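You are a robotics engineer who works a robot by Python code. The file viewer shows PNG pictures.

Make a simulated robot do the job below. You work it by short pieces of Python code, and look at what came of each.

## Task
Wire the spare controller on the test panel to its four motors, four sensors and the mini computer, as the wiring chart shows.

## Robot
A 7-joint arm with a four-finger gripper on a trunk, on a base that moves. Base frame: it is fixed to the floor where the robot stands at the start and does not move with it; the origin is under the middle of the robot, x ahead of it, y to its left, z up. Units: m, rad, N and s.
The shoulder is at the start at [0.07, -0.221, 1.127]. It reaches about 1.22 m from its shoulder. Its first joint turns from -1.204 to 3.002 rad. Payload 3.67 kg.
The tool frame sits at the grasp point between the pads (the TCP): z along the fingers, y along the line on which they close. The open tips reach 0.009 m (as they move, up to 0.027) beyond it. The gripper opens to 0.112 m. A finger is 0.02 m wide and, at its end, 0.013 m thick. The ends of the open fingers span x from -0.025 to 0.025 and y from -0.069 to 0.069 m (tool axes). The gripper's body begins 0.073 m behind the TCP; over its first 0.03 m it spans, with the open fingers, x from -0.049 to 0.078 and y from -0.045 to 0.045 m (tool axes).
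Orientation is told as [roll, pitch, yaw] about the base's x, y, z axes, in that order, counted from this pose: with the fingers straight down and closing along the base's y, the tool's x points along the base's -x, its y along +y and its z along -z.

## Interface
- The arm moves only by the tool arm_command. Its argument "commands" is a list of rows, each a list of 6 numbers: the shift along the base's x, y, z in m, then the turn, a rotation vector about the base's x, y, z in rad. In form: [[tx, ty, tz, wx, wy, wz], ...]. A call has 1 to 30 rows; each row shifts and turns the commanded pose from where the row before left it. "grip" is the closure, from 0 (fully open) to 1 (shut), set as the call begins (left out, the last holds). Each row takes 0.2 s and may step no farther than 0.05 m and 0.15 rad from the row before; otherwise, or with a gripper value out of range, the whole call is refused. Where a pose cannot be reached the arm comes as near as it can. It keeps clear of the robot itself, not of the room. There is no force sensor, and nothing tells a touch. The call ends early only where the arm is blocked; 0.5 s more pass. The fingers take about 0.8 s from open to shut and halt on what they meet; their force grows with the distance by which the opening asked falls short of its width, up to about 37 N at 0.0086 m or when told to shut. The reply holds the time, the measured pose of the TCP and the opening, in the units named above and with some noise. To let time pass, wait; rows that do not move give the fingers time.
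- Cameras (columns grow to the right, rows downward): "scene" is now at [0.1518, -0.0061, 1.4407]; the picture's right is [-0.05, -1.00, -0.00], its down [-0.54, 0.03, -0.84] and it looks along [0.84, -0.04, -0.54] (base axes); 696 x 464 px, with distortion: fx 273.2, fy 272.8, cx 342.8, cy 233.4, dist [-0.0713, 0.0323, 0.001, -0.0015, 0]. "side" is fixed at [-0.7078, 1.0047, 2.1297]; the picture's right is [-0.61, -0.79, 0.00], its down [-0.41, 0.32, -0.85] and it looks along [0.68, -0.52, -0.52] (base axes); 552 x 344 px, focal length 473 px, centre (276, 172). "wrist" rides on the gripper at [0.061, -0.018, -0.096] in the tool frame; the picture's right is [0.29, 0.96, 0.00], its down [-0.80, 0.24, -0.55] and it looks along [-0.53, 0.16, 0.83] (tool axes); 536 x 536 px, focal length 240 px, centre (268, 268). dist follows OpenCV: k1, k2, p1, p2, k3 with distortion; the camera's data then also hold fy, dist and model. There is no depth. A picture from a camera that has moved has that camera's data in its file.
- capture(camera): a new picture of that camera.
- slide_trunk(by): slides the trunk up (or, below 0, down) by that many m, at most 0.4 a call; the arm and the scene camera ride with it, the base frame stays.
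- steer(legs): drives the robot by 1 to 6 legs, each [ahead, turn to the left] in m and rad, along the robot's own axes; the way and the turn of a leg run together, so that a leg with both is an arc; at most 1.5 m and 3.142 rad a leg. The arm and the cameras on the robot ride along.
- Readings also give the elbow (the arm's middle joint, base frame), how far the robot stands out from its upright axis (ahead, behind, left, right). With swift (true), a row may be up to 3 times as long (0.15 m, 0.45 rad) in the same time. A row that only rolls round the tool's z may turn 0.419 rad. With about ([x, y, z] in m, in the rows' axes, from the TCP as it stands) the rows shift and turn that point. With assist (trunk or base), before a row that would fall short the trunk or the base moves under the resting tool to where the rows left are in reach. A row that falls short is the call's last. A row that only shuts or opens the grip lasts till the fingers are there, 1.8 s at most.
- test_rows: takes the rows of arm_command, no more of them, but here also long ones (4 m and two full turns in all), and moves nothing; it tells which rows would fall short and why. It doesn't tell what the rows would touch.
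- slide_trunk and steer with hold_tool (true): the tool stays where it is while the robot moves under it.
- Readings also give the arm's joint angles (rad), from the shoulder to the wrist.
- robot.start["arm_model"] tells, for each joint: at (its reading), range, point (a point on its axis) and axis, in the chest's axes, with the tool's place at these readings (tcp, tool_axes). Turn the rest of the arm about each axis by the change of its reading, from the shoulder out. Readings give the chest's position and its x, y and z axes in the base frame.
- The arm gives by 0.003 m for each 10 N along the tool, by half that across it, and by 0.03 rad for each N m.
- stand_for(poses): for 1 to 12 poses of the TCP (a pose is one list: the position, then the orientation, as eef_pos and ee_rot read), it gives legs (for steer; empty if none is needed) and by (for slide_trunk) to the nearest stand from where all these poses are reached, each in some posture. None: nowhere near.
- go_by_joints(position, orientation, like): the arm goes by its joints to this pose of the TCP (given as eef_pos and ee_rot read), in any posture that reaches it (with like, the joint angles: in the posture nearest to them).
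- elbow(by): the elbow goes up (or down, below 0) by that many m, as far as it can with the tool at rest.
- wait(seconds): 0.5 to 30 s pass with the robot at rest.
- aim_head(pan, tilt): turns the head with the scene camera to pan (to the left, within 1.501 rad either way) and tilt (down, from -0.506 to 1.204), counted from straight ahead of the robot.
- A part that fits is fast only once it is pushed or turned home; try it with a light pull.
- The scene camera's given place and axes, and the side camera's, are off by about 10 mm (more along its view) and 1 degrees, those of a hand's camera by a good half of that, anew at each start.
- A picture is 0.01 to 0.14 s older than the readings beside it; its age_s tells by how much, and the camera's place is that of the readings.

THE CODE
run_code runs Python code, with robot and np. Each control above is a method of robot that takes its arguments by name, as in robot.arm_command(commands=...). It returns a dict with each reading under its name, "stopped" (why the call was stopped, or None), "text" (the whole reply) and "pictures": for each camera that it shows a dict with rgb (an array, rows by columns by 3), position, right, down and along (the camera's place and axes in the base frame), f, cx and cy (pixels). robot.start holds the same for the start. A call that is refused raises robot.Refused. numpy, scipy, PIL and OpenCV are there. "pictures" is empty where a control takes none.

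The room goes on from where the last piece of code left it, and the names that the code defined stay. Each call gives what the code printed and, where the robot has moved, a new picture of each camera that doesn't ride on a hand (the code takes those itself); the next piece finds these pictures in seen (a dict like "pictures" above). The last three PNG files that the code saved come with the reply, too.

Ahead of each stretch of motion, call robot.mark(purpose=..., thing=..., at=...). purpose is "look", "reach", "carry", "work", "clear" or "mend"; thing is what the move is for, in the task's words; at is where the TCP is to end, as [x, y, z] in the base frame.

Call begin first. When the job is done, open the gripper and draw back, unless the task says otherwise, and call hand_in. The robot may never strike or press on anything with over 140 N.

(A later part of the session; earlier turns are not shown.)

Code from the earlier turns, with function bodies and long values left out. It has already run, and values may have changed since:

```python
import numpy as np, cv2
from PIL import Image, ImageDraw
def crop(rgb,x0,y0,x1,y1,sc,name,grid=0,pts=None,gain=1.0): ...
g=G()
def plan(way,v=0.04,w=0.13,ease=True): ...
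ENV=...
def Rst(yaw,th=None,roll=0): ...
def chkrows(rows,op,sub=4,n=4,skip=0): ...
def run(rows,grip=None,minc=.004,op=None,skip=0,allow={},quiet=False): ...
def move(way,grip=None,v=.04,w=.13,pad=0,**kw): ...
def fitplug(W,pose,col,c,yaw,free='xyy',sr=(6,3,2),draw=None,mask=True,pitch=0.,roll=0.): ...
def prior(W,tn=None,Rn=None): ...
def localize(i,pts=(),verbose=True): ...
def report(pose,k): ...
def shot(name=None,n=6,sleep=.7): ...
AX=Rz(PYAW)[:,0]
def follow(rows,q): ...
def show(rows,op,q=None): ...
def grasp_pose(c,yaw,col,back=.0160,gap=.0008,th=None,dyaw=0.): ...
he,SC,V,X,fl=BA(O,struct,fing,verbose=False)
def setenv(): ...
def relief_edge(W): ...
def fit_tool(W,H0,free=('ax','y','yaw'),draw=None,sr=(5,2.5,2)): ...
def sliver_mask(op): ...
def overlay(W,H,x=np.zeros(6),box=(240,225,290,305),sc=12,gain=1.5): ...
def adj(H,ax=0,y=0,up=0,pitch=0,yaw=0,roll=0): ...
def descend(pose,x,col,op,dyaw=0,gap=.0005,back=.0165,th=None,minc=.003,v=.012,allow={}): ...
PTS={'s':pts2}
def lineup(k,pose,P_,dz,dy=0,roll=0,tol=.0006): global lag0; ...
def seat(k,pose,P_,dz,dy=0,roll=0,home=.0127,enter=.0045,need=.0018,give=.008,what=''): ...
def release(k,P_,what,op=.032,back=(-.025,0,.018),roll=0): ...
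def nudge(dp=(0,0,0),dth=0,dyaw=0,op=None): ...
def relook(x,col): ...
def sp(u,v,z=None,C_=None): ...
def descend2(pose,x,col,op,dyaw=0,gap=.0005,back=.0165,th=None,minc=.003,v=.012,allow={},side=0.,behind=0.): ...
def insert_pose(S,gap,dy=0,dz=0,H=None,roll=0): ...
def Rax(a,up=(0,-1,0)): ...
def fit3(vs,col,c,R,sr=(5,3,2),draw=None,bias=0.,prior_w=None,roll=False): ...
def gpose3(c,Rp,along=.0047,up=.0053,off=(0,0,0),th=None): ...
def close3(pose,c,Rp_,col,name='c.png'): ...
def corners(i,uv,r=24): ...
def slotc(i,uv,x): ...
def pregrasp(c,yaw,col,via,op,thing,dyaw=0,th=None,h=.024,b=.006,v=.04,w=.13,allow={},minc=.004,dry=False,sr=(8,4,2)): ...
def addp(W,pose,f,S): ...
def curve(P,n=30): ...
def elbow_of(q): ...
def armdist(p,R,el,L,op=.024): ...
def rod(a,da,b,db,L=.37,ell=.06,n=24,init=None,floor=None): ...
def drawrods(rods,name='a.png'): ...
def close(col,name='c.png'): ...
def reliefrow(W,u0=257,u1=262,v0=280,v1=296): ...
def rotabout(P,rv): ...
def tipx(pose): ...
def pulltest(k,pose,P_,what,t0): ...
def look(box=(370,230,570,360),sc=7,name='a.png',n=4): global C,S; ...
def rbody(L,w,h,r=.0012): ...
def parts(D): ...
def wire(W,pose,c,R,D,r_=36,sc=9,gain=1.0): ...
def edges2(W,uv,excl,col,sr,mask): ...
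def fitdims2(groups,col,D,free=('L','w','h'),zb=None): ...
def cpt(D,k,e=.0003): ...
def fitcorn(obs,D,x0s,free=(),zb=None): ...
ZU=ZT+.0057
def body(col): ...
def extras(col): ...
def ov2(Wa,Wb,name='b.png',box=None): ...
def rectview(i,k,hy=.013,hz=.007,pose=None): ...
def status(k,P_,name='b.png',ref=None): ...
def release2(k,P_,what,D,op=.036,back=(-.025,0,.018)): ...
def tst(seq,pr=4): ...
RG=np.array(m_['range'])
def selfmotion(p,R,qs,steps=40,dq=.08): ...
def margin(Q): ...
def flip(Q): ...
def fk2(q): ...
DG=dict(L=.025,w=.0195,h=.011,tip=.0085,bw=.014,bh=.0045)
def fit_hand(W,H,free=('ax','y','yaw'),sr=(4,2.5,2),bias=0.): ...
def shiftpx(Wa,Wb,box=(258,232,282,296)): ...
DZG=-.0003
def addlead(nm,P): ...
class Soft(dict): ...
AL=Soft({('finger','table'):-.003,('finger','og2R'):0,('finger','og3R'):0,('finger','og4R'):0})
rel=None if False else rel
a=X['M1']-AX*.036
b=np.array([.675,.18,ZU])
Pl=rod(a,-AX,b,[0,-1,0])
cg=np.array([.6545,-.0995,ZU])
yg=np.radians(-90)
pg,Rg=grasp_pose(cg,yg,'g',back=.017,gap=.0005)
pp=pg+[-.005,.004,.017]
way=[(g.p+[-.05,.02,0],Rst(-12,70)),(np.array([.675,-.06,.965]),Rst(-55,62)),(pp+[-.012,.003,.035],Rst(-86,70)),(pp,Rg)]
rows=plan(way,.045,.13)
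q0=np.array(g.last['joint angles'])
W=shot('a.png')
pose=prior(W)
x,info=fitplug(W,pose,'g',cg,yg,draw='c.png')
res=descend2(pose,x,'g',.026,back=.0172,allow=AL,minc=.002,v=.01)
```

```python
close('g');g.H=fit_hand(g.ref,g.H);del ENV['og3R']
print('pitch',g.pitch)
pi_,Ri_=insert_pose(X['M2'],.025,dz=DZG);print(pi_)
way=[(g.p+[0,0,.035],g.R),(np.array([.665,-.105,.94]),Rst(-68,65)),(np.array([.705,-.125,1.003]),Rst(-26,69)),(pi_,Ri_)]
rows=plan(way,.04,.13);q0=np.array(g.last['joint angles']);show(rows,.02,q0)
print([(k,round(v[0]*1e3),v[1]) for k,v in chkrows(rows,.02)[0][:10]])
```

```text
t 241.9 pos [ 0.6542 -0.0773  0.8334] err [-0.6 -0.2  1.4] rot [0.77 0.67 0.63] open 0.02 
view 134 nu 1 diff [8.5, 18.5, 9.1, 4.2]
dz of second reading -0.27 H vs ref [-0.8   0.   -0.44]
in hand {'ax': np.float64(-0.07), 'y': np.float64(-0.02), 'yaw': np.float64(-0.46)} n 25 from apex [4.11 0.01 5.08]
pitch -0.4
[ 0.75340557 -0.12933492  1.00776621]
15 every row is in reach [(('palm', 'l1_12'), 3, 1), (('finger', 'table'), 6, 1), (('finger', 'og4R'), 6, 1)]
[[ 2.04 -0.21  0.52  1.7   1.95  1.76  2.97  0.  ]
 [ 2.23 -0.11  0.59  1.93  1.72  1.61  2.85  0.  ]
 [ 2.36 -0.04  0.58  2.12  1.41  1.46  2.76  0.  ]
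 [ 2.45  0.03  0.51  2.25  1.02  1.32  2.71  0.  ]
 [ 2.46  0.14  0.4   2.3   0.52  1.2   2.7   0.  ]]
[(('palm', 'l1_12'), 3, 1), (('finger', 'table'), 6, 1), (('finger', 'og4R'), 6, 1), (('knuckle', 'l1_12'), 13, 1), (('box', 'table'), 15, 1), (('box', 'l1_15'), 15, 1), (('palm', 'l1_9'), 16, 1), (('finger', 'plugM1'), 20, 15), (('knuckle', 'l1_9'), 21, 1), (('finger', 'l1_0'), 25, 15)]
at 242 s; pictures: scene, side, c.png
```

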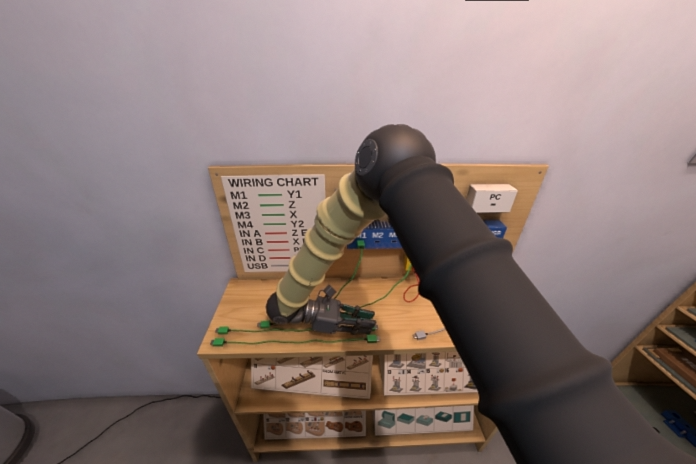

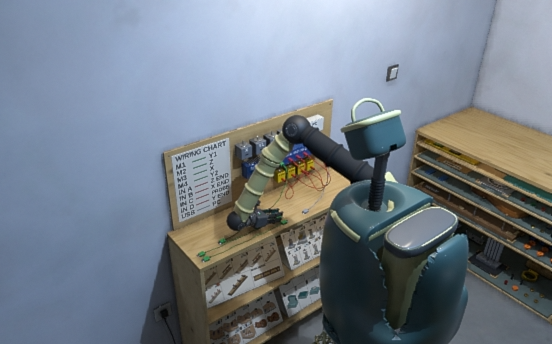

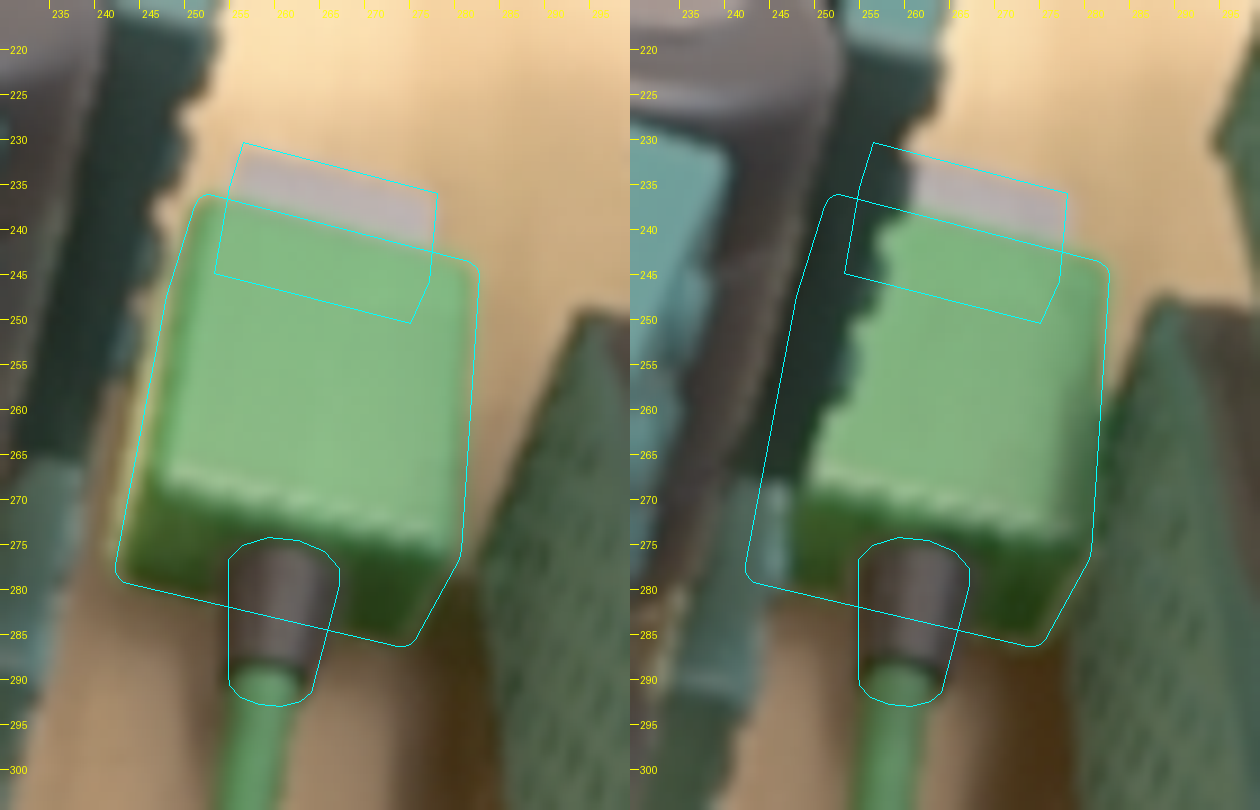

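```python
way=[(g.p+[-.003,0,.035],g.R),(np.array([.658,-.122,.94]),Rst(-68,65)),(np.array([.70,-.162,1.003]),Rst(-26,69)),(pi_,Ri_)]
rows=plan(way,.04,.13);show(rows,.02,q0)
robot.mark(purpose='carry',thing='green lead plug to the M2 socket',at=pi_.tolist())
r=run(rows,allow=AL,minc=.002)
W=shot('a.png');pose=localize(len(g.views)-1,PTS['c']);report(pose,'M2');ov2(g.ref,W,'b.png')
```

```text
15 every row is in reach [(('palm', 'l1_12'), 4, 1), (('finger', 'og4R'), 5, 1), (('finger', 'table'), 6, 1)]
[[ 2.04 -0.21  0.52  1.7   1.95  1.76  2.97  0.  ]
 [ 2.24 -0.1   0.58  1.96  1.71  1.6   2.86  0.  ]
 [ 2.38 -0.01  0.55  2.17  1.37  1.45  2.78  0.  ]
 [ 2.47  0.08  0.46  2.3   0.95  1.31  2.73  0.  ]
 [ 2.47  0.17  0.37  2.32  0.48  1.19  2.71  0.  ]]
clear [('palm/l1_12', 3.9, 1), ('finger/og4R', 5.2, 1), ('finger/table', 5.9, 1)] rows 15
t 245.3 pos [ 0.7522 -0.1311  1.0078] err [-1.2 -1.8  0. ] rot [-0.8   0.93  0.58] open 0.02 ('q', [2.431, 0.262, 0.375, 2.288, 0.267, 1.126, 2.621], 'el', [0.4253, -0.3449, 1.49], 'ch', [-0.0003, -0.0005, 1.1317])
view 135 nu 1 diff [6.7, 3.7, 7.4, 12.6]
loc [] 7 patches; shift [-1.38 -0.59  0.35] [-0.04 -0.   -0.01] rms px 0.04
tip vs M2 mm [-28.65  -1.85  -1.35] deg [-0.82  0.56  0.48]
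at 245 s; pictures: scene, side, a.png, b.png
```

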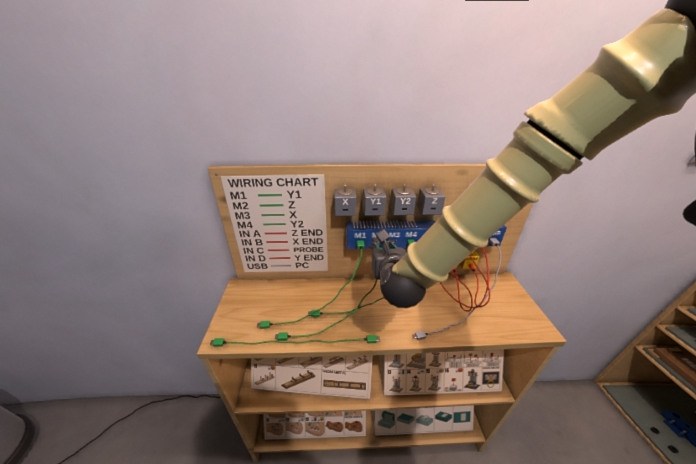

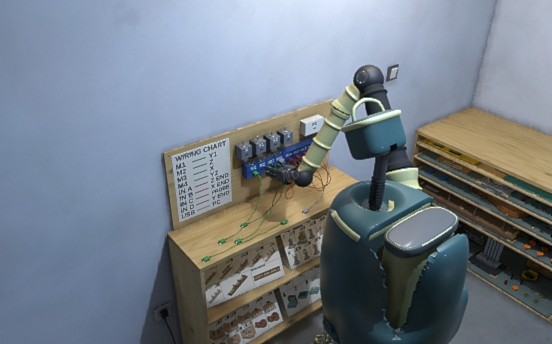

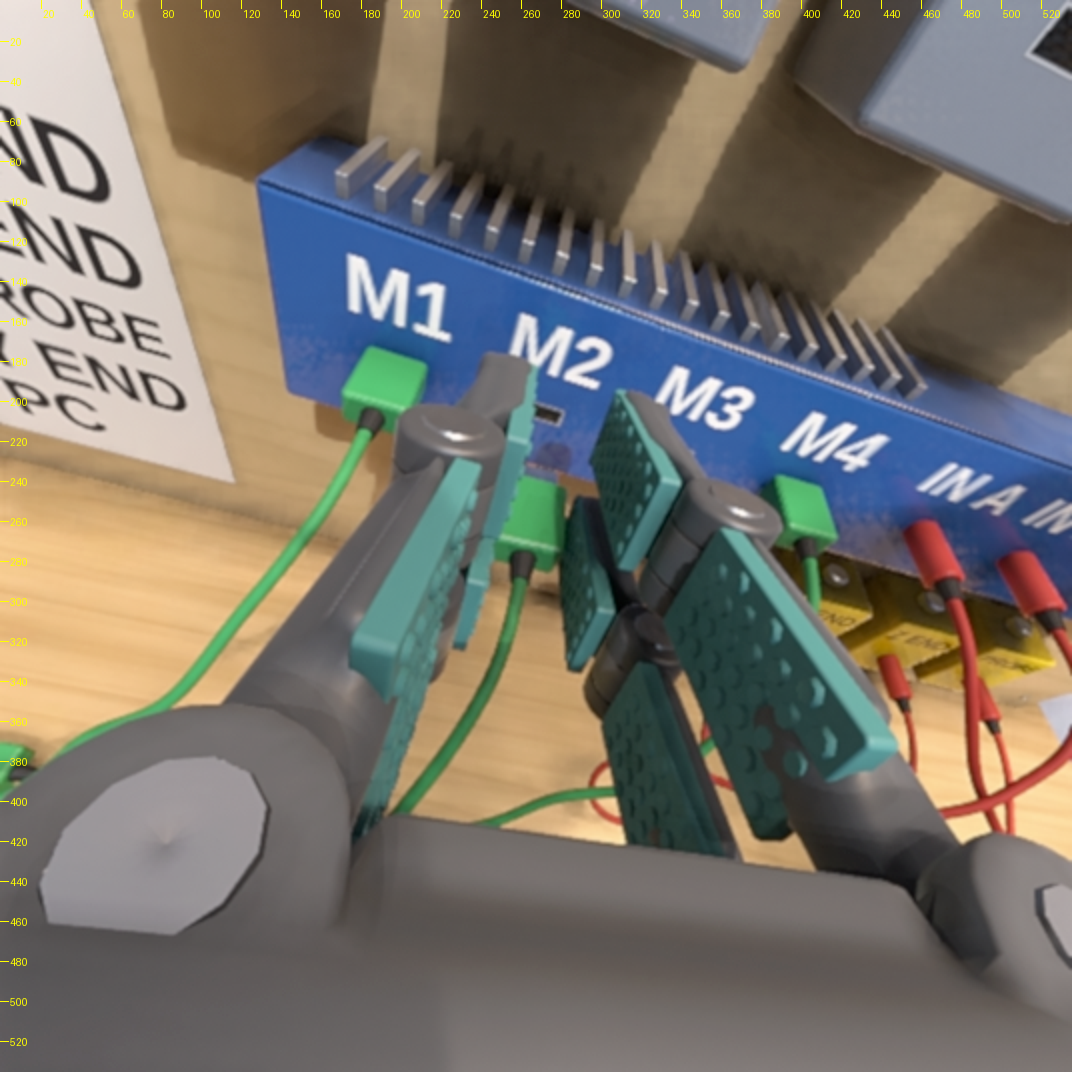

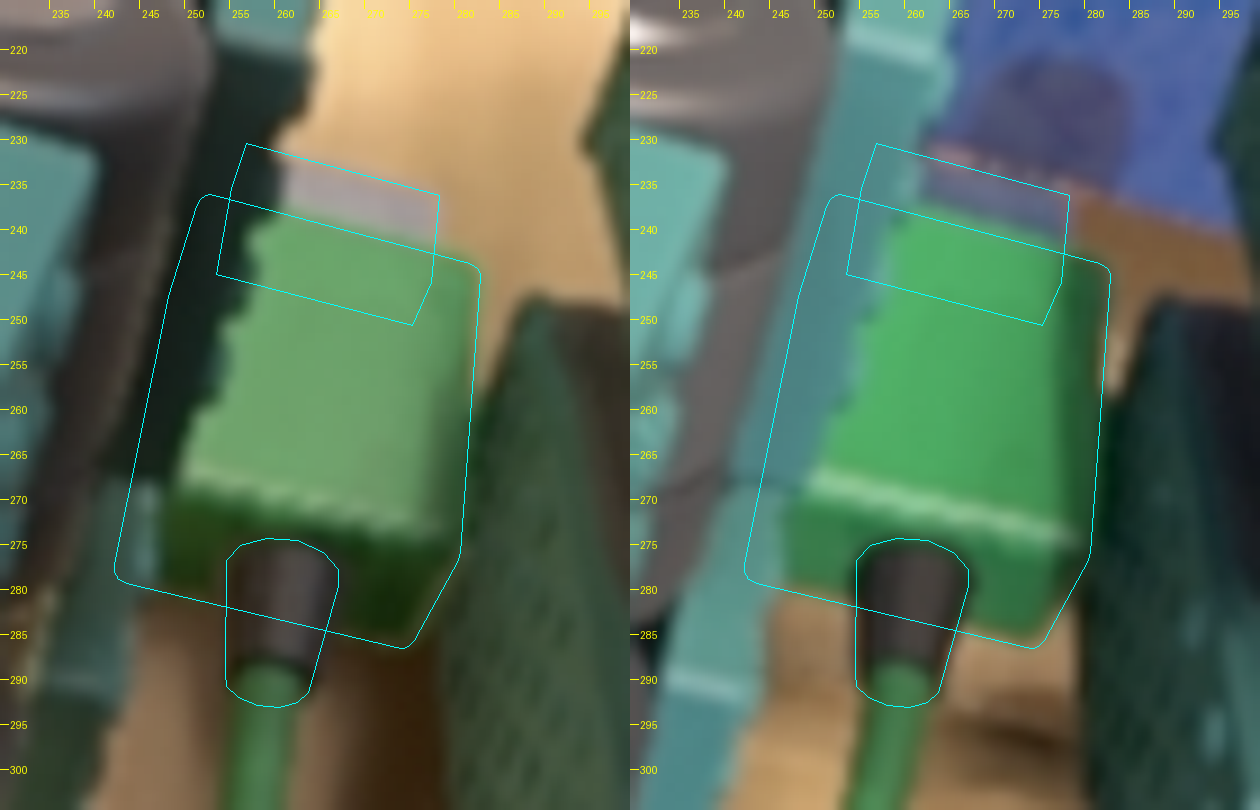

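```python
addp(W,pose,'c',X['C'])
robot.mark(purpose='carry',thing='green lead plug to the M2 socket',at=insert_pose(X['M2'],.003,dz=DZG)[0].tolist())
pose=lineup('M2',pose,PTS['c'],DZG,tol=.0005)
pose,ok=seat('M2',pose,PTS['c'],DZG,home=.008,enter=.005,need=.001,give=.008,what='the M2 socket')
print(ok)
```

```text
c 18
t 246.4 pos [ 0.7776 -0.1269  1.0061] err [-1.2  0.7 -2.2] rot [-0.91  0.7   0.84] open 0.02 
view 136 nu 1 diff [8.7, 1.4, 6.4, 2.2]
loc [] 5 patches; shift [-0.76 -0.72  0.6 ] [-0.08 -0.    0.02] rms px 0.06
tip vs M2 mm [-1.76  1.23 -1.14] deg [-0.33 -0.43  0.43]
t 247.1 pos [ 0.7758 -0.1288  1.0078] err [-1.7 -0.1 -1.4] rot [-0.68  0.69  0.33] open 0.02 
view 137 nu 1 diff [2.8, 4.3, 4.3, 5.5]
loc [] 5 patches; shift [-0.4  -0.09  0.06] [-0.05 -0.    0.04] rms px 0.07
tip vs M2 mm [-3.44  0.08 -0.19] deg [ 0.12 -0.38 -0.16]
t 248.2 pos [ 0.7813 -0.1288  1.008 ] err [-4.7  0.  -1.1] rot [-0.68  0.91  0.39] open 0.02 
view 138 nu 1 diff [15.8, 10.3, 10.3, 5.8]
loc [] 4 patches; shift [-0.03 -0.53 -0.14] [-0.01  0.    0.02] rms px 0.06
tip vs M2 mm [ 1.98  0.22 -0.32] deg [ 0.11 -0.12 -0.13]
give [ 2.9 -0.2 -0.2]
t 249.2 pos [ 0.7867 -0.1299  1.0072] err [-10.3  -1.   -1.9] rot [-0.68  1.49  0.56] open 0.02 
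view 139 nu 1 diff [1.7, 2.3, 3.4, 7.4]
loc [] 3 patches; shift [ 0.48 -0.19  0.87] [ 0.03 -0.   -0.03] rms px 0.06
tip vs M2 mm [ 7.94  0.09 -0.29] deg [0.15 0.48 0.02]
give [ 7.7  0.  -0.6]
t 249.9 pos [ 0.7864 -0.1299  1.0068] err [-0.4 -1.1 -2.3] rot [-0.65  0.86  0.61] open 0.02 
view 140 nu 1 diff [11.9, 6.0, 7.7, 4.2]
loc [] 3 patches; shift [-0.11  0.47  0.97] [ 0. -0.  0.] rms px 0.04
tip vs M2 mm [ 8.04  0.09 -0.24] deg [ 0.17 -0.14  0.04]
give [-2.3  0.1 -0.2]
True
at 250 s; pictures: scene, side, b.png
```

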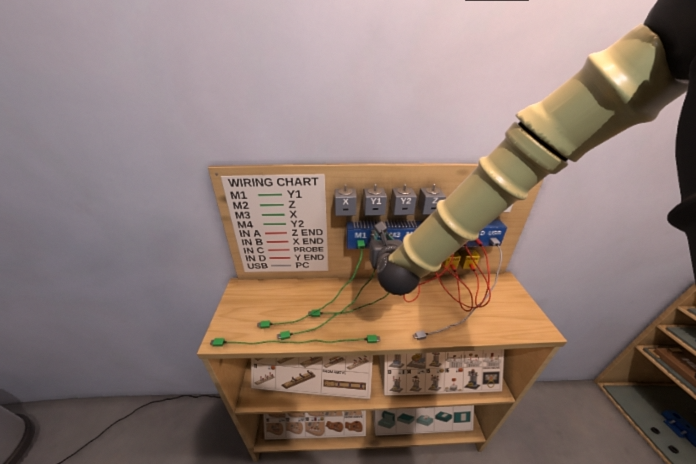

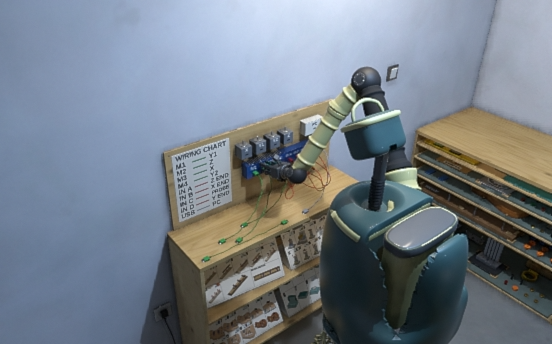

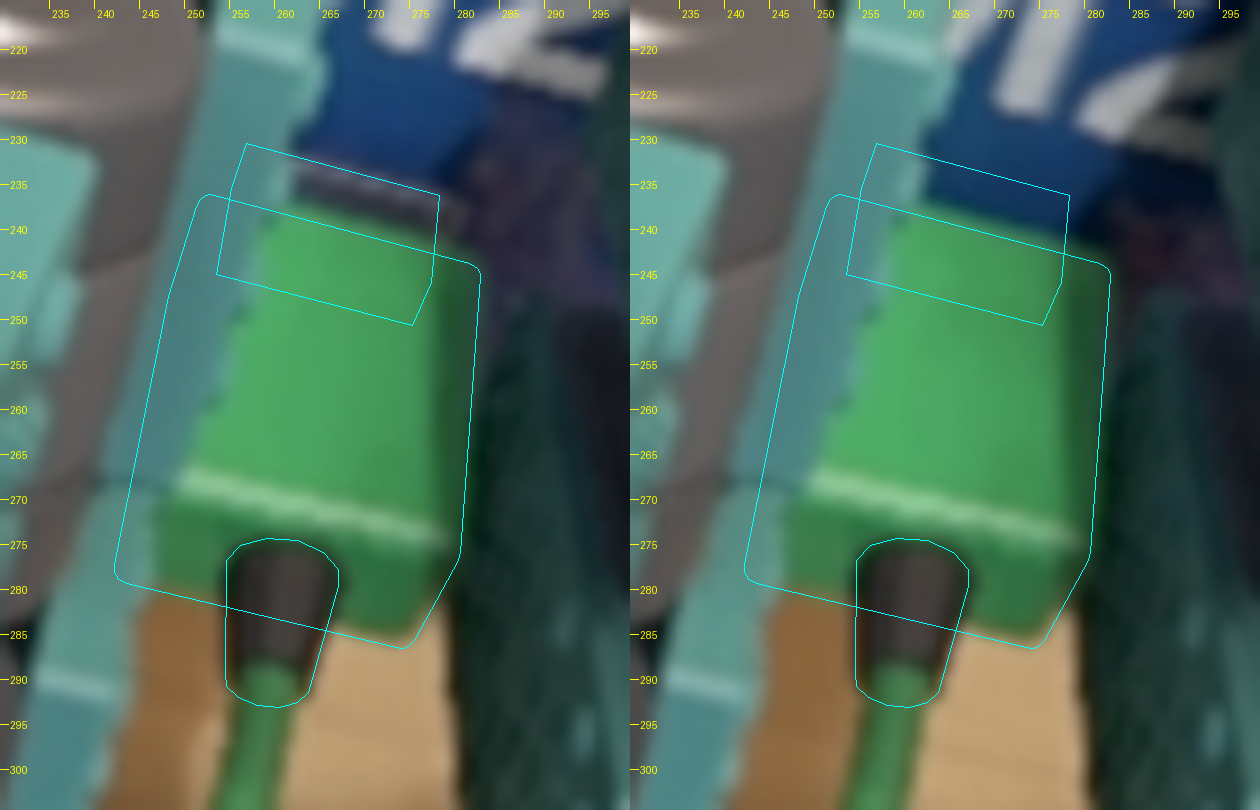

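```python
pose=release2('M2',PTS['c'],'the M2 socket',DG,op=.032)
look((200,250,460,360),6,name='b.png')
```

```text
t 251.5 pos [ 0.7609 -0.1303  1.0267] err [-0.9 -1.5 -0.4] rot [-0.62  0.74  0.6 ] open 0.0322 
view 141 nu 1 diff [5.8, 1.4, 3.5, 9.4]
loc ['Y2'] 3 patches; shift [-0.21  0.32 -0.75] [-0.04 -0.01  0.01] rms px 0.11
at 252 s; pictures: scene, side, a.png, c.png, b.png
```

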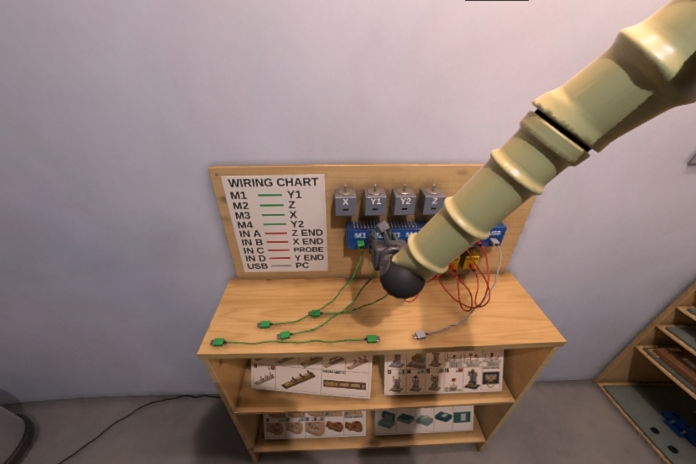

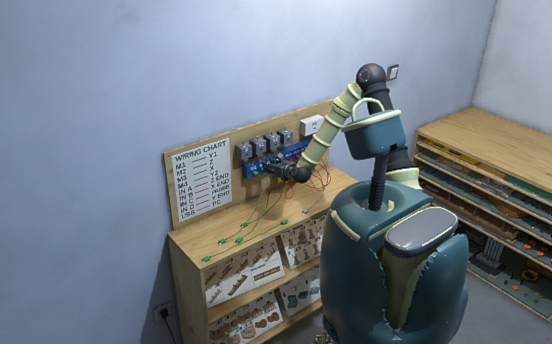

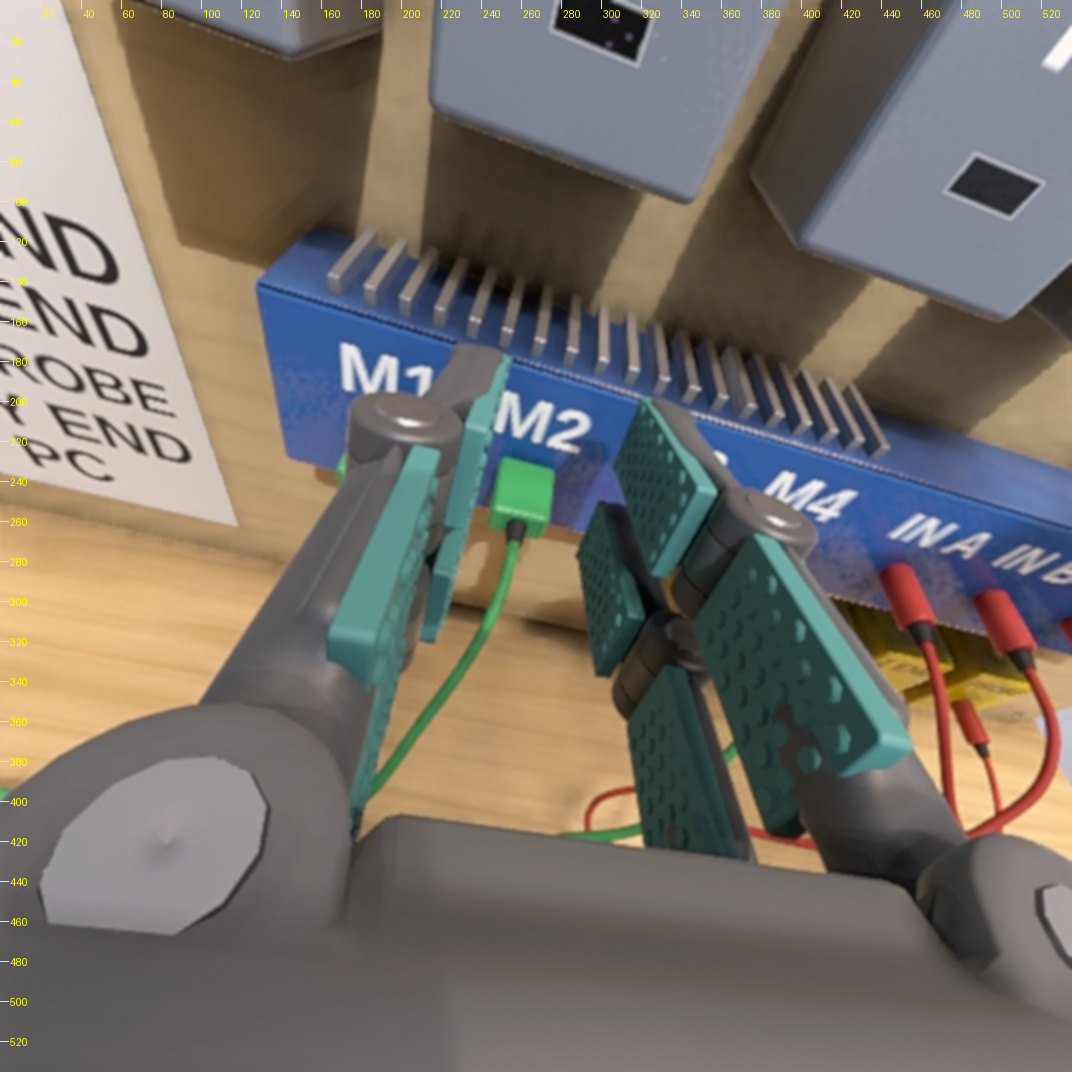

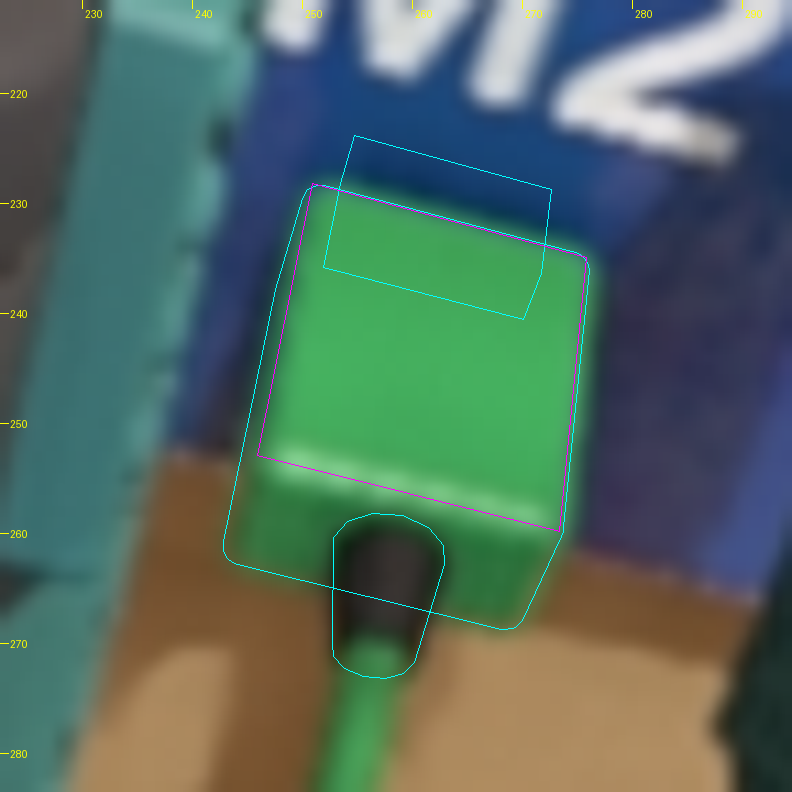

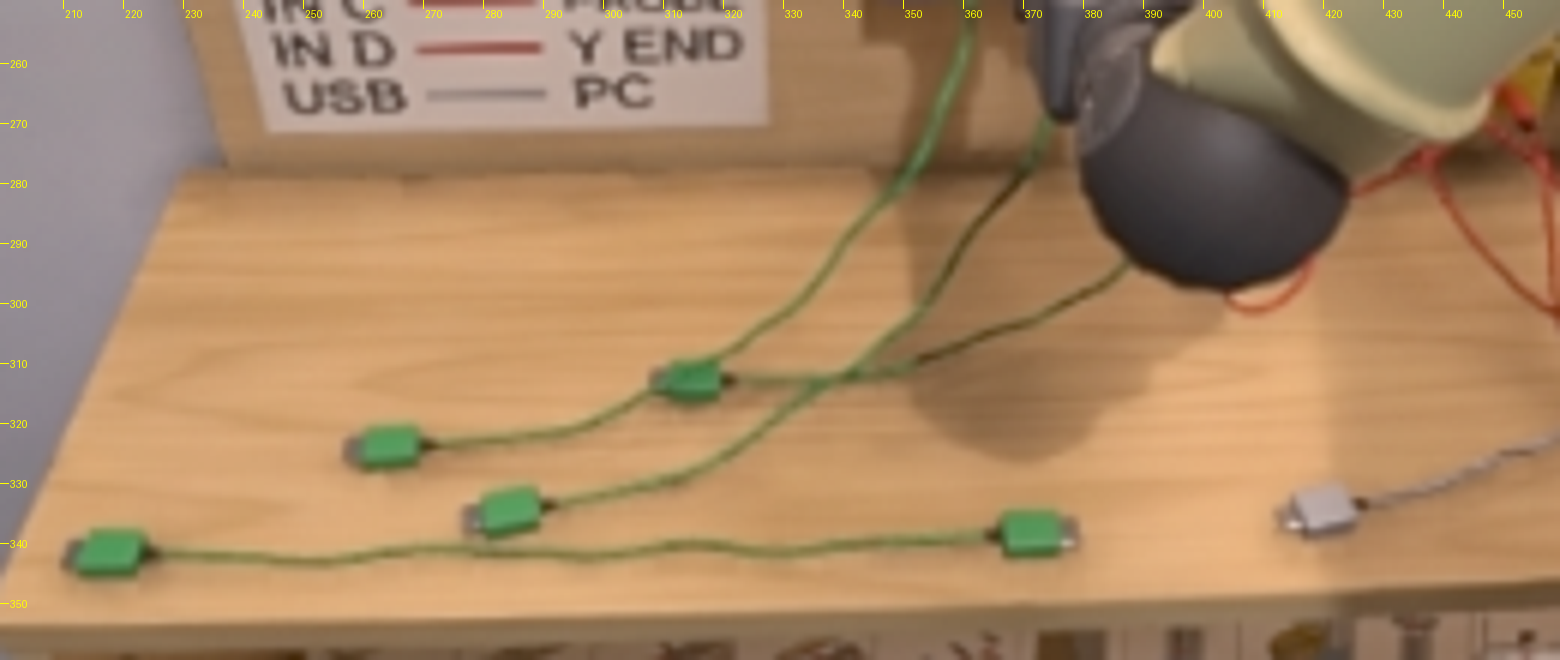

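```python
for nm,(u,v) in dict(g3L=(285,334.6),g3Lrel=(292,333.6),g3Ltip=(277,336.2),g4R=(371.2,338.2),g2L=(264.7,324)).items(): print(nm,sp(u,v,ZU).round(4))
ENV['og3L']=(.618,.648,.115,.16,.801,.812)
Pl=rod(X['M2']-AX*.036,-AX,[.638,.112,ZU],[.2,-.98,0]);print(Pl.round(3)[::3]);addlead('l2',Pl)
cg=np.array([.6160,-.0985,ZU]);yg=np.radians(-90)
q0=np.array(g.last['joint angles'])
for dyw in (0,4,8):
    pg,Rg=grasp_pose(cg,yg,'g',back=.017,gap=.0005,dyaw=dyw); pp=pg+[-.004,.004,.017]
    way=[(g.p+[-.055,.015,0],Rst(-12,70)),(np.array([.655,-.085,.965]),Rst(-55,62)),(pp+[-.004,.003,.035],Rst(-82,70)),(pp,Rg)]
    rows=plan(way+[(pg,Rg)],.045,.13);print(dyw);show(rows,.03,None);print(follow(rows,q0)[-1].round(3))
print([(k,round(v[0]*1e3),v[1]) for k,v in chkrows(rows,.03)[0][:10]])
```

```text
g3L [0.6346 0.1351 0.8062]
g3Lrel [0.6374 0.1163 0.8062]
g3Ltip [0.6299 0.1562 0.8062]
g4R [ 0.6155 -0.099   0.8062]
g2L [0.6718 0.198  0.8062]
[[ 0.785 -0.129  0.982]
 [ 0.752 -0.118  0.954]
 [ 0.736 -0.1    0.915]
 [ 0.722 -0.077  0.877]
 [ 0.708 -0.048  0.843]
 [ 0.69  -0.014  0.818]
 [ 0.671  0.026  0.804]
 [ 0.652  0.068  0.803]
 [ 0.638  0.112  0.806]]
0
14 every row is in reach [(('finger', 'table'), 0, 14), (('finger', 'og4R'), 4, 14), (('palm', 'l2_15'), 10, 14)]
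[ 2.068 -0.311  0.456  1.769  2.035  1.635  3.002  0.   ]
4
14 every row is in reach [(('finger', 'table'), 0, 14), (('finger', 'og4R'), 3, 14), (('box', 'table'), 10, 14)]
[ 2.081 -0.322  0.46   1.804  1.985  1.61   3.002  0.   ]
8
14 every row is in reach [(('finger', 'table'), 0, 14), (('finger', 'og4R'), 3, 14), (('box', 'table'), 10, 14)]
[ 2.097 -0.339  0.458  1.839  1.939  1.579  3.002  0.   ]
[(('finger', 'table'), 0, 14), (('finger', 'og4R'), 3, 14), (('box', 'table'), 10, 14), (('knuckle', 'table'), 12, 14), (('finger', 'l2_0'), 13, 1), (('finger', 'plugM2'), 14, 1), (('finger', 'plugM1'), 17, 1), (('finger', 'l1_0'), 18, 2), (('finger', 'cab'), 21, 14), (('palm', 'l2_15'), 22, 14)]
at 252 s; pictures: scene, side
```

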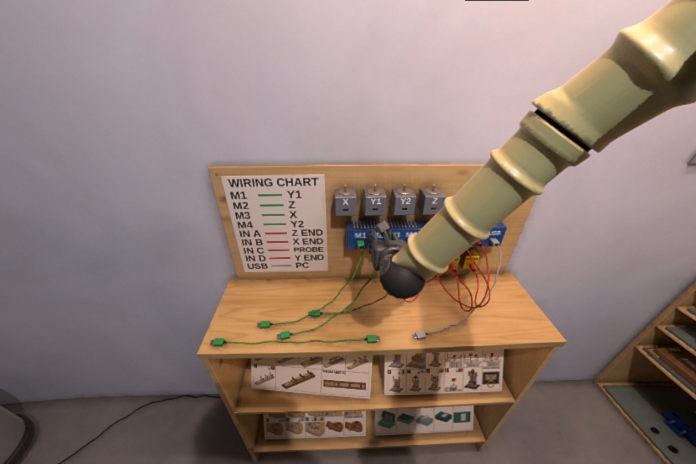

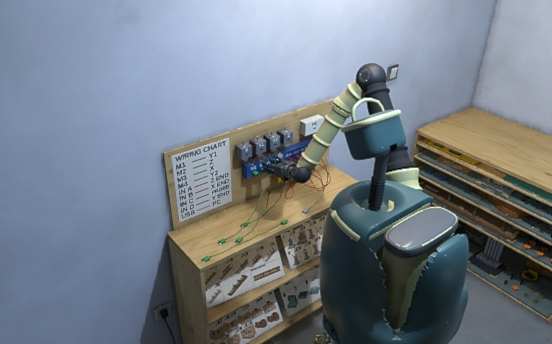

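```python
pg,Rg=grasp_pose(cg,yg,'g',back=.017,gap=.0005); pp=pg+[-.004,.004,.017]
way=[(g.p+[-.055,.015,0],Rst(-12,70)),(np.array([.655,-.085,.965]),Rst(-55,62)),(pp+[-.002,.003,.035],Rst(-85,70)),(pp,Rg)]
rows=plan(way,.045,.13)
robot.mark(purpose='reach',thing='plug of the fourth green lead (for M3)',at=pg.tolist())
r=run(rows,grip=1-.026/.112,allow=AL)
W=shot('a.png');pose=prior(W)
x,info=fitplug(W,pose,'g',cg,yg,draw='c.png');print(x[:3].round(4),np.degrees(x[3]),info)
```

```text
clear [('finger/og4R', 6.7, 14), ('finger/l2_0', 13.5, 1), ('finger/plugM2', 14.5, 1)] rows 14
t 254.8 pos [ 0.6106 -0.0728  0.8488] err [-1.4 -0.4 -0.7] rot [0.67 0.82 0.71] open 0.026 ('q', [2.073, -0.265, 0.511, 1.791, 2.005, 1.679, 3.007], 'el', [0.5227, -0.0668, 1.3442], 'ch', [-0.0001, -0.0008, 1.1297])
view 142 nu 1 diff [1.7, 9.3, 0.9, 12.7]
[ 0.6167 -0.1009  0.8062] -89.20292576558761 {'n': 37, 'rms': 0.2170133234293725, 'bias': 0.02491152528261864, 'uv': array([249.08084975, 264.51627518])}
at 255 s; pictures: scene, side, a.png, c.png
```

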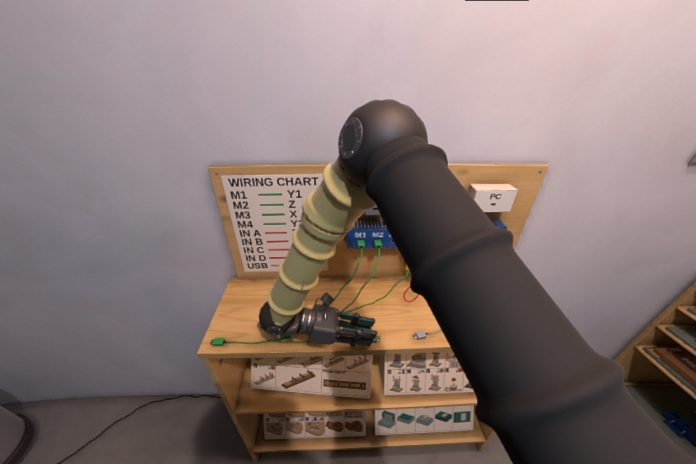

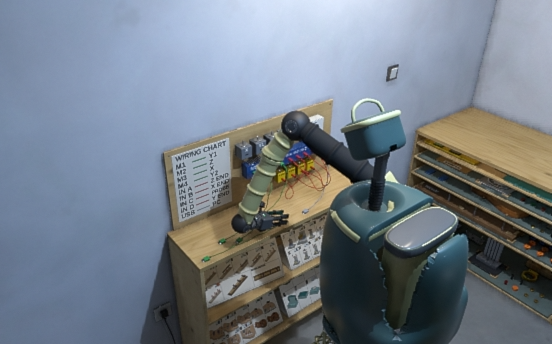

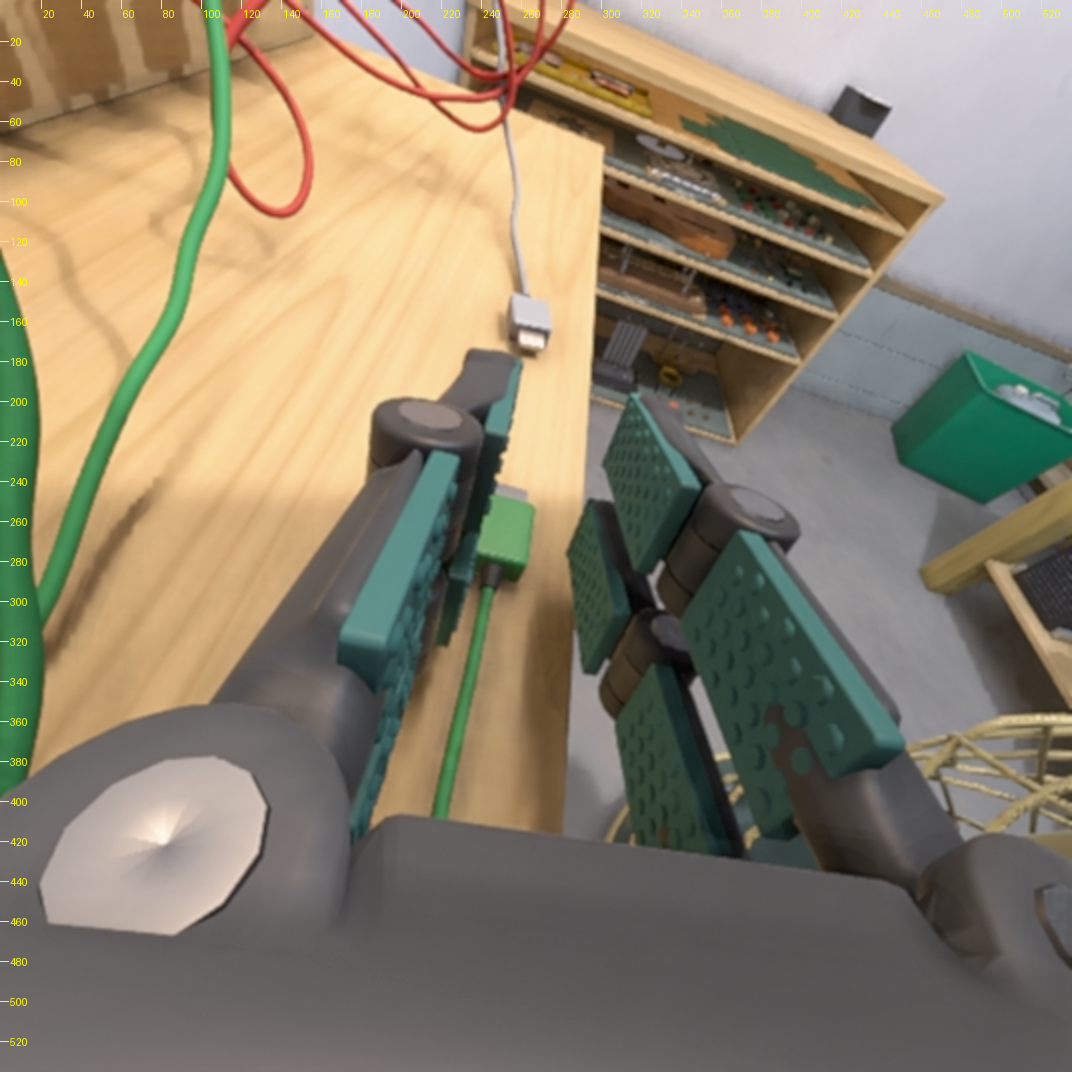

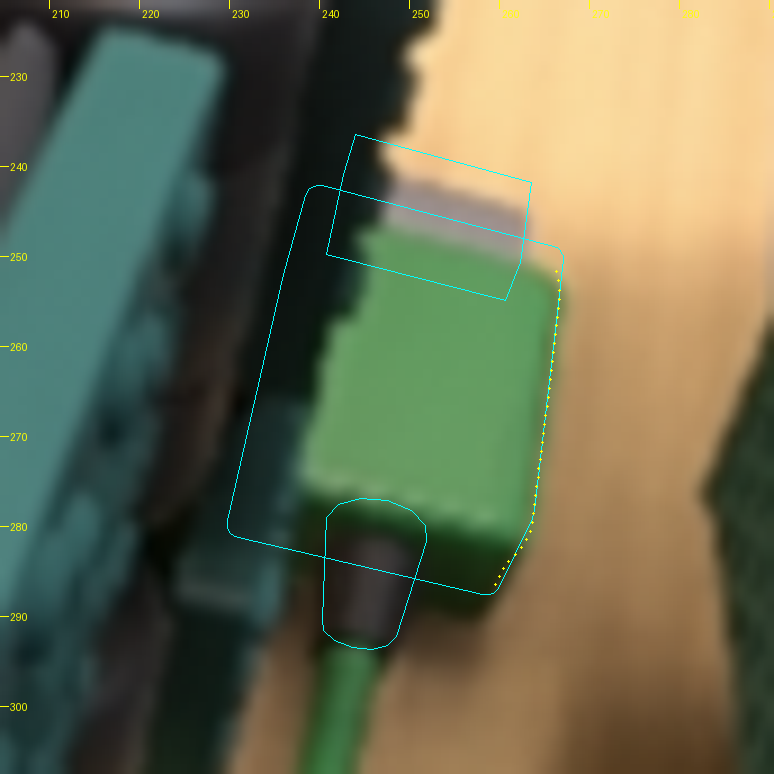

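```python
x,info=fitplug(W,pose,'g',np.array([.6162,-.0984,ZU]),yg,free='xy',sr=(2,),draw='c.png');print(x[:3].round(4),np.degrees(x[3]),info)
x[1]=-.0985
res=descend2(pose,x,'g',.026,back=.0176,allow=AL,minc=.002,v=.01)
```

```text
[ 0.6167 -0.0978  0.8062] -90.0 {'n': 35, 'rms': 0.27053731289723604, 'bias': 0.03210289223346763, 'uv': array([248.42813444, 268.20099432])}
clear [('finger/og4R', 0.7, 2), ('finger/table', 1.5, 3), ('palm/l2_15', 9.1, 3)] rows 3
t 255.8 pos [ 0.616  -0.0766  0.8337] err [-1.9 -0.5 -0. ] rot [0.74 0.98 0.7 ] open 0.026 ('q', [2.054, -0.293, 0.469, 1.766, 2.018, 1.651, 3.005], 'el', [0.5207, -0.0557, 1.3287], 'ch', [-0.0, -0.0003, 1.1301])
view 143 nu 1 diff [6.9, 6.8, 7.7, 3.4]
pose-target [-0.8 -0.6  0.4] [0.19 0.33 0.12]
centre from apex (along, side, up) mm [3.08 0.1  4.87] dyaw 0.6 free z -2.56 n 41 rms 0.21
at 256 s; pictures: scene, side, c.png, b.png
```

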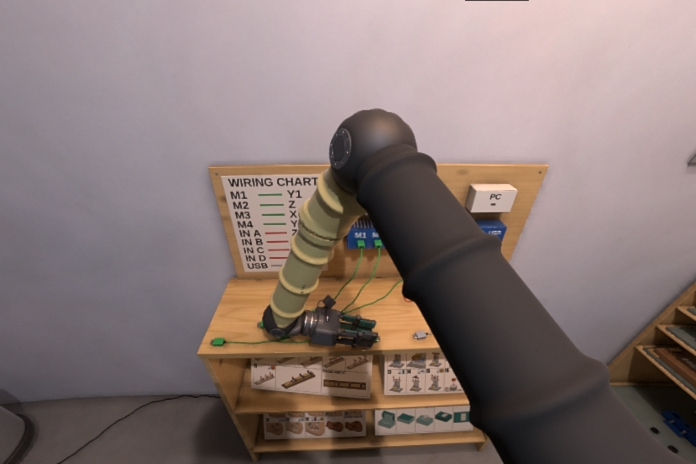

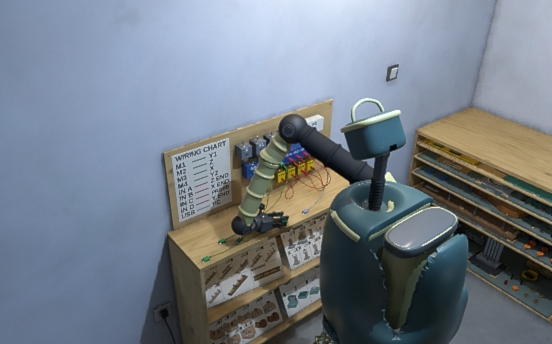

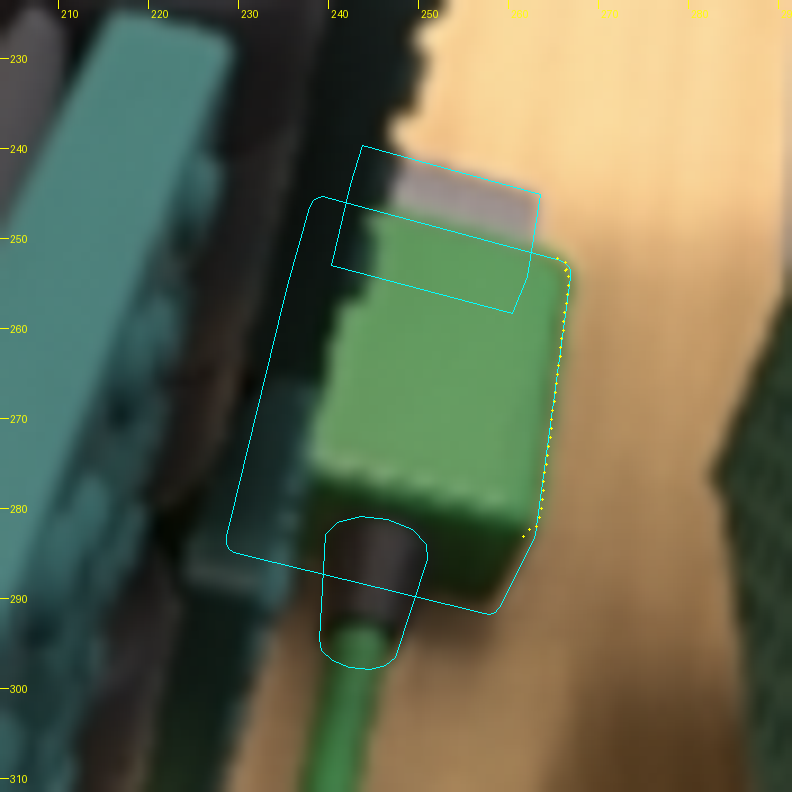

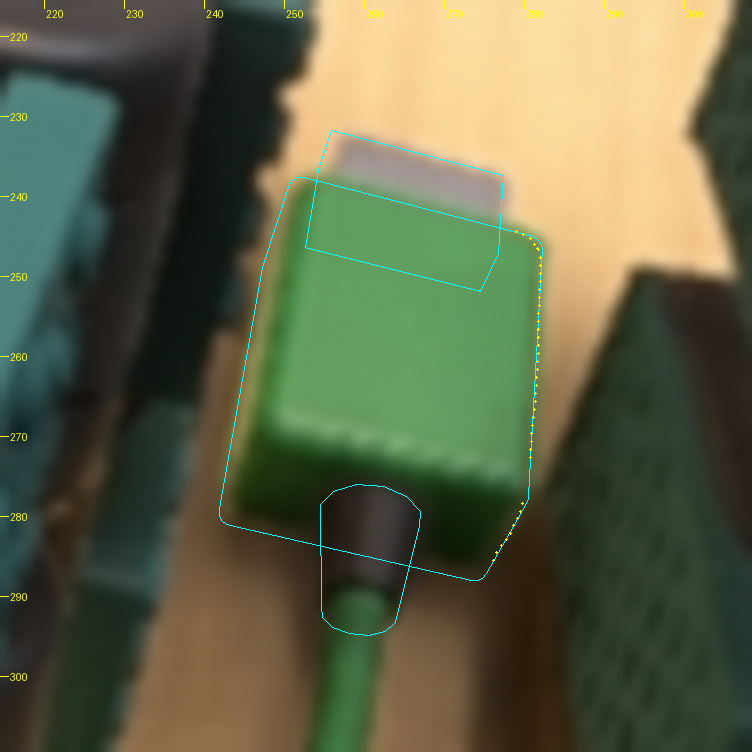

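```python
r=move([nudge((0,.0013,0))],v=.01,allow=AL,minc=-.002,quiet=True)
res=relook(g.pre[2]+[0,-.0015,0,0,0,0],'g')
```

```text
t 256.4 pos [ 0.6172 -0.0761  0.8322] err [-0.7 -1.3 -1.5] rot [0.74 0.98 0.7 ] open 0.026 
view 144 nu 1 diff [3.5, 4.3, 0.9, 2.9]
centre from apex (along, side, up) mm [4.28 0.02 4.88] dyaw 0.5 free z -4.57 n 43 rms 0.27 tilt 72.8
at 256 s; pictures: scene, side, b.png
```

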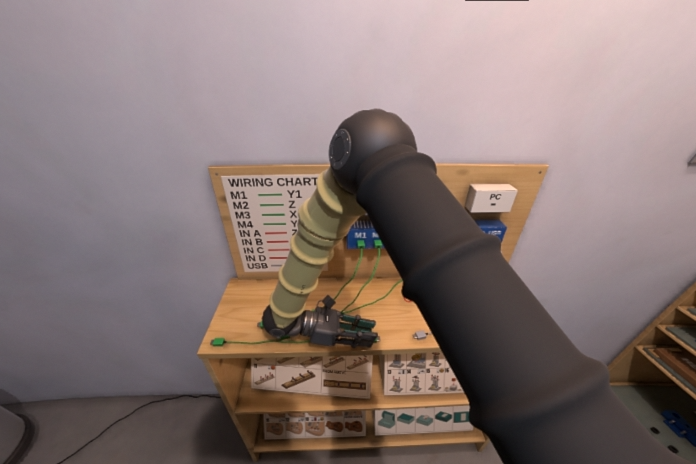

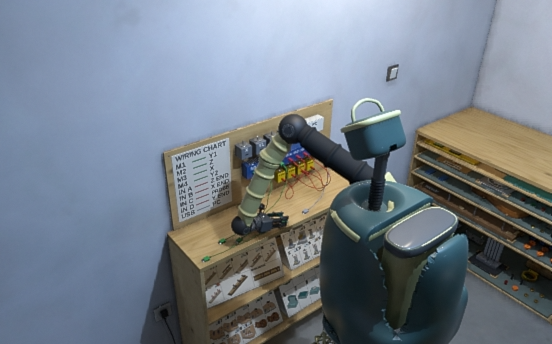

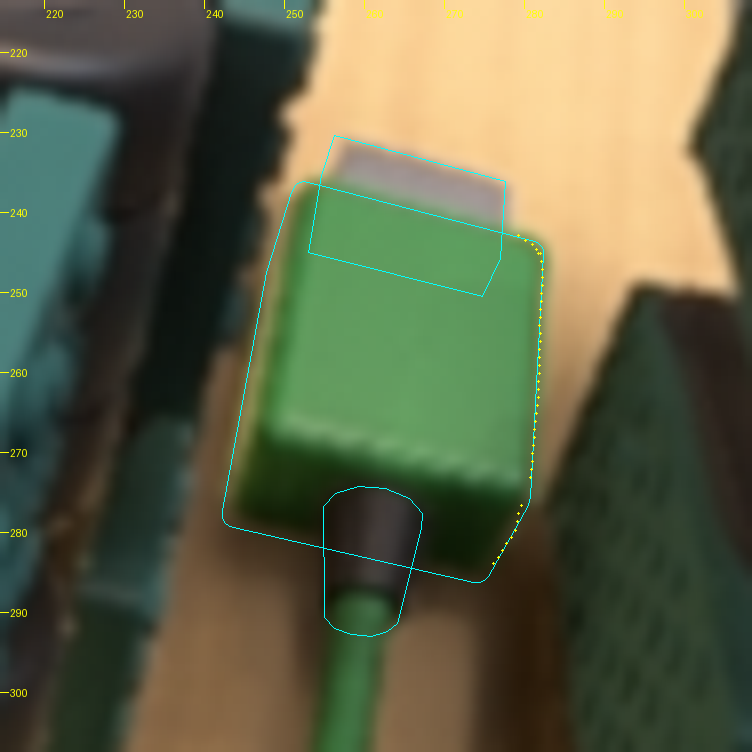

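```python
A_=g.views[133]['rgb'];B_=g.views[144]['rgb']
ims=[np.array(crop(I,235,222,295,305,10,None,5)) for I in (A_,B_)]
Image.fromarray(np.hstack(ims)).save('a.png')
from scipy.ndimage import map_coordinates as mc
for I in (A_,B_):
    G=I.astype(float)
    for u0 in (254,272):
        print(u0,[int(G[v,u0,1]) for v in range(262,280)])
    print('relief',[int(G[v,259,1]) for v in range(283,293)])
    print('front',[int(G[v,268,1]-G[v,268,0]) for v in range(230,246)])
    print('across',[int(G[256,u,1]-G[256,u,0]) for u in list(range(242,253))+list(range(277,286))])
```

```text
254 [159, 159, 159, 157, 155, 162, 167, 148, 117, 86, 63, 51, 45, 42, 39, 36, 31, 28]
272 [158, 158, 157, 158, 158, 157, 157, 156, 155, 158, 158, 133, 102, 73, 52, 41, 36, 33]
relief [48, 49, 51, 53, 52, 45, 71, 104, 113, 111]
front [-45, -44, -42, -36, -28, -19, -13, -11, -6, 9, 31, 51, 61, 64, 64, 64]
across [8, 6, 2, 0, 3, 17, 38, 55, 62, 62, 60, 59, 60, 60, 53, 32, 3, -21, -30, -32]
254 [155, 154, 154, 153, 159, 163, 142, 109, 80, 60, 50, 45, 42, 39, 35, 31, 27, 26]
272 [153, 154, 154, 153, 153, 153, 153, 151, 154, 155, 132, 106, 75, 50, 39, 34, 32, 30]
relief [39, 40, 43, 42, 41, 64, 85, 90, 90, 92]
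front [-43, -44, -41, -34, -25, -17, -12, -9, 0, 20, 41, 56, 63, 64, 63, 63]
across [6, 2, -3, -7, -7, 1, 17, 35, 53, 60, 60, 59, 59, 60, 58, 45, 17, -15, -33, -38]
at 256 s; pictures: a.png
```

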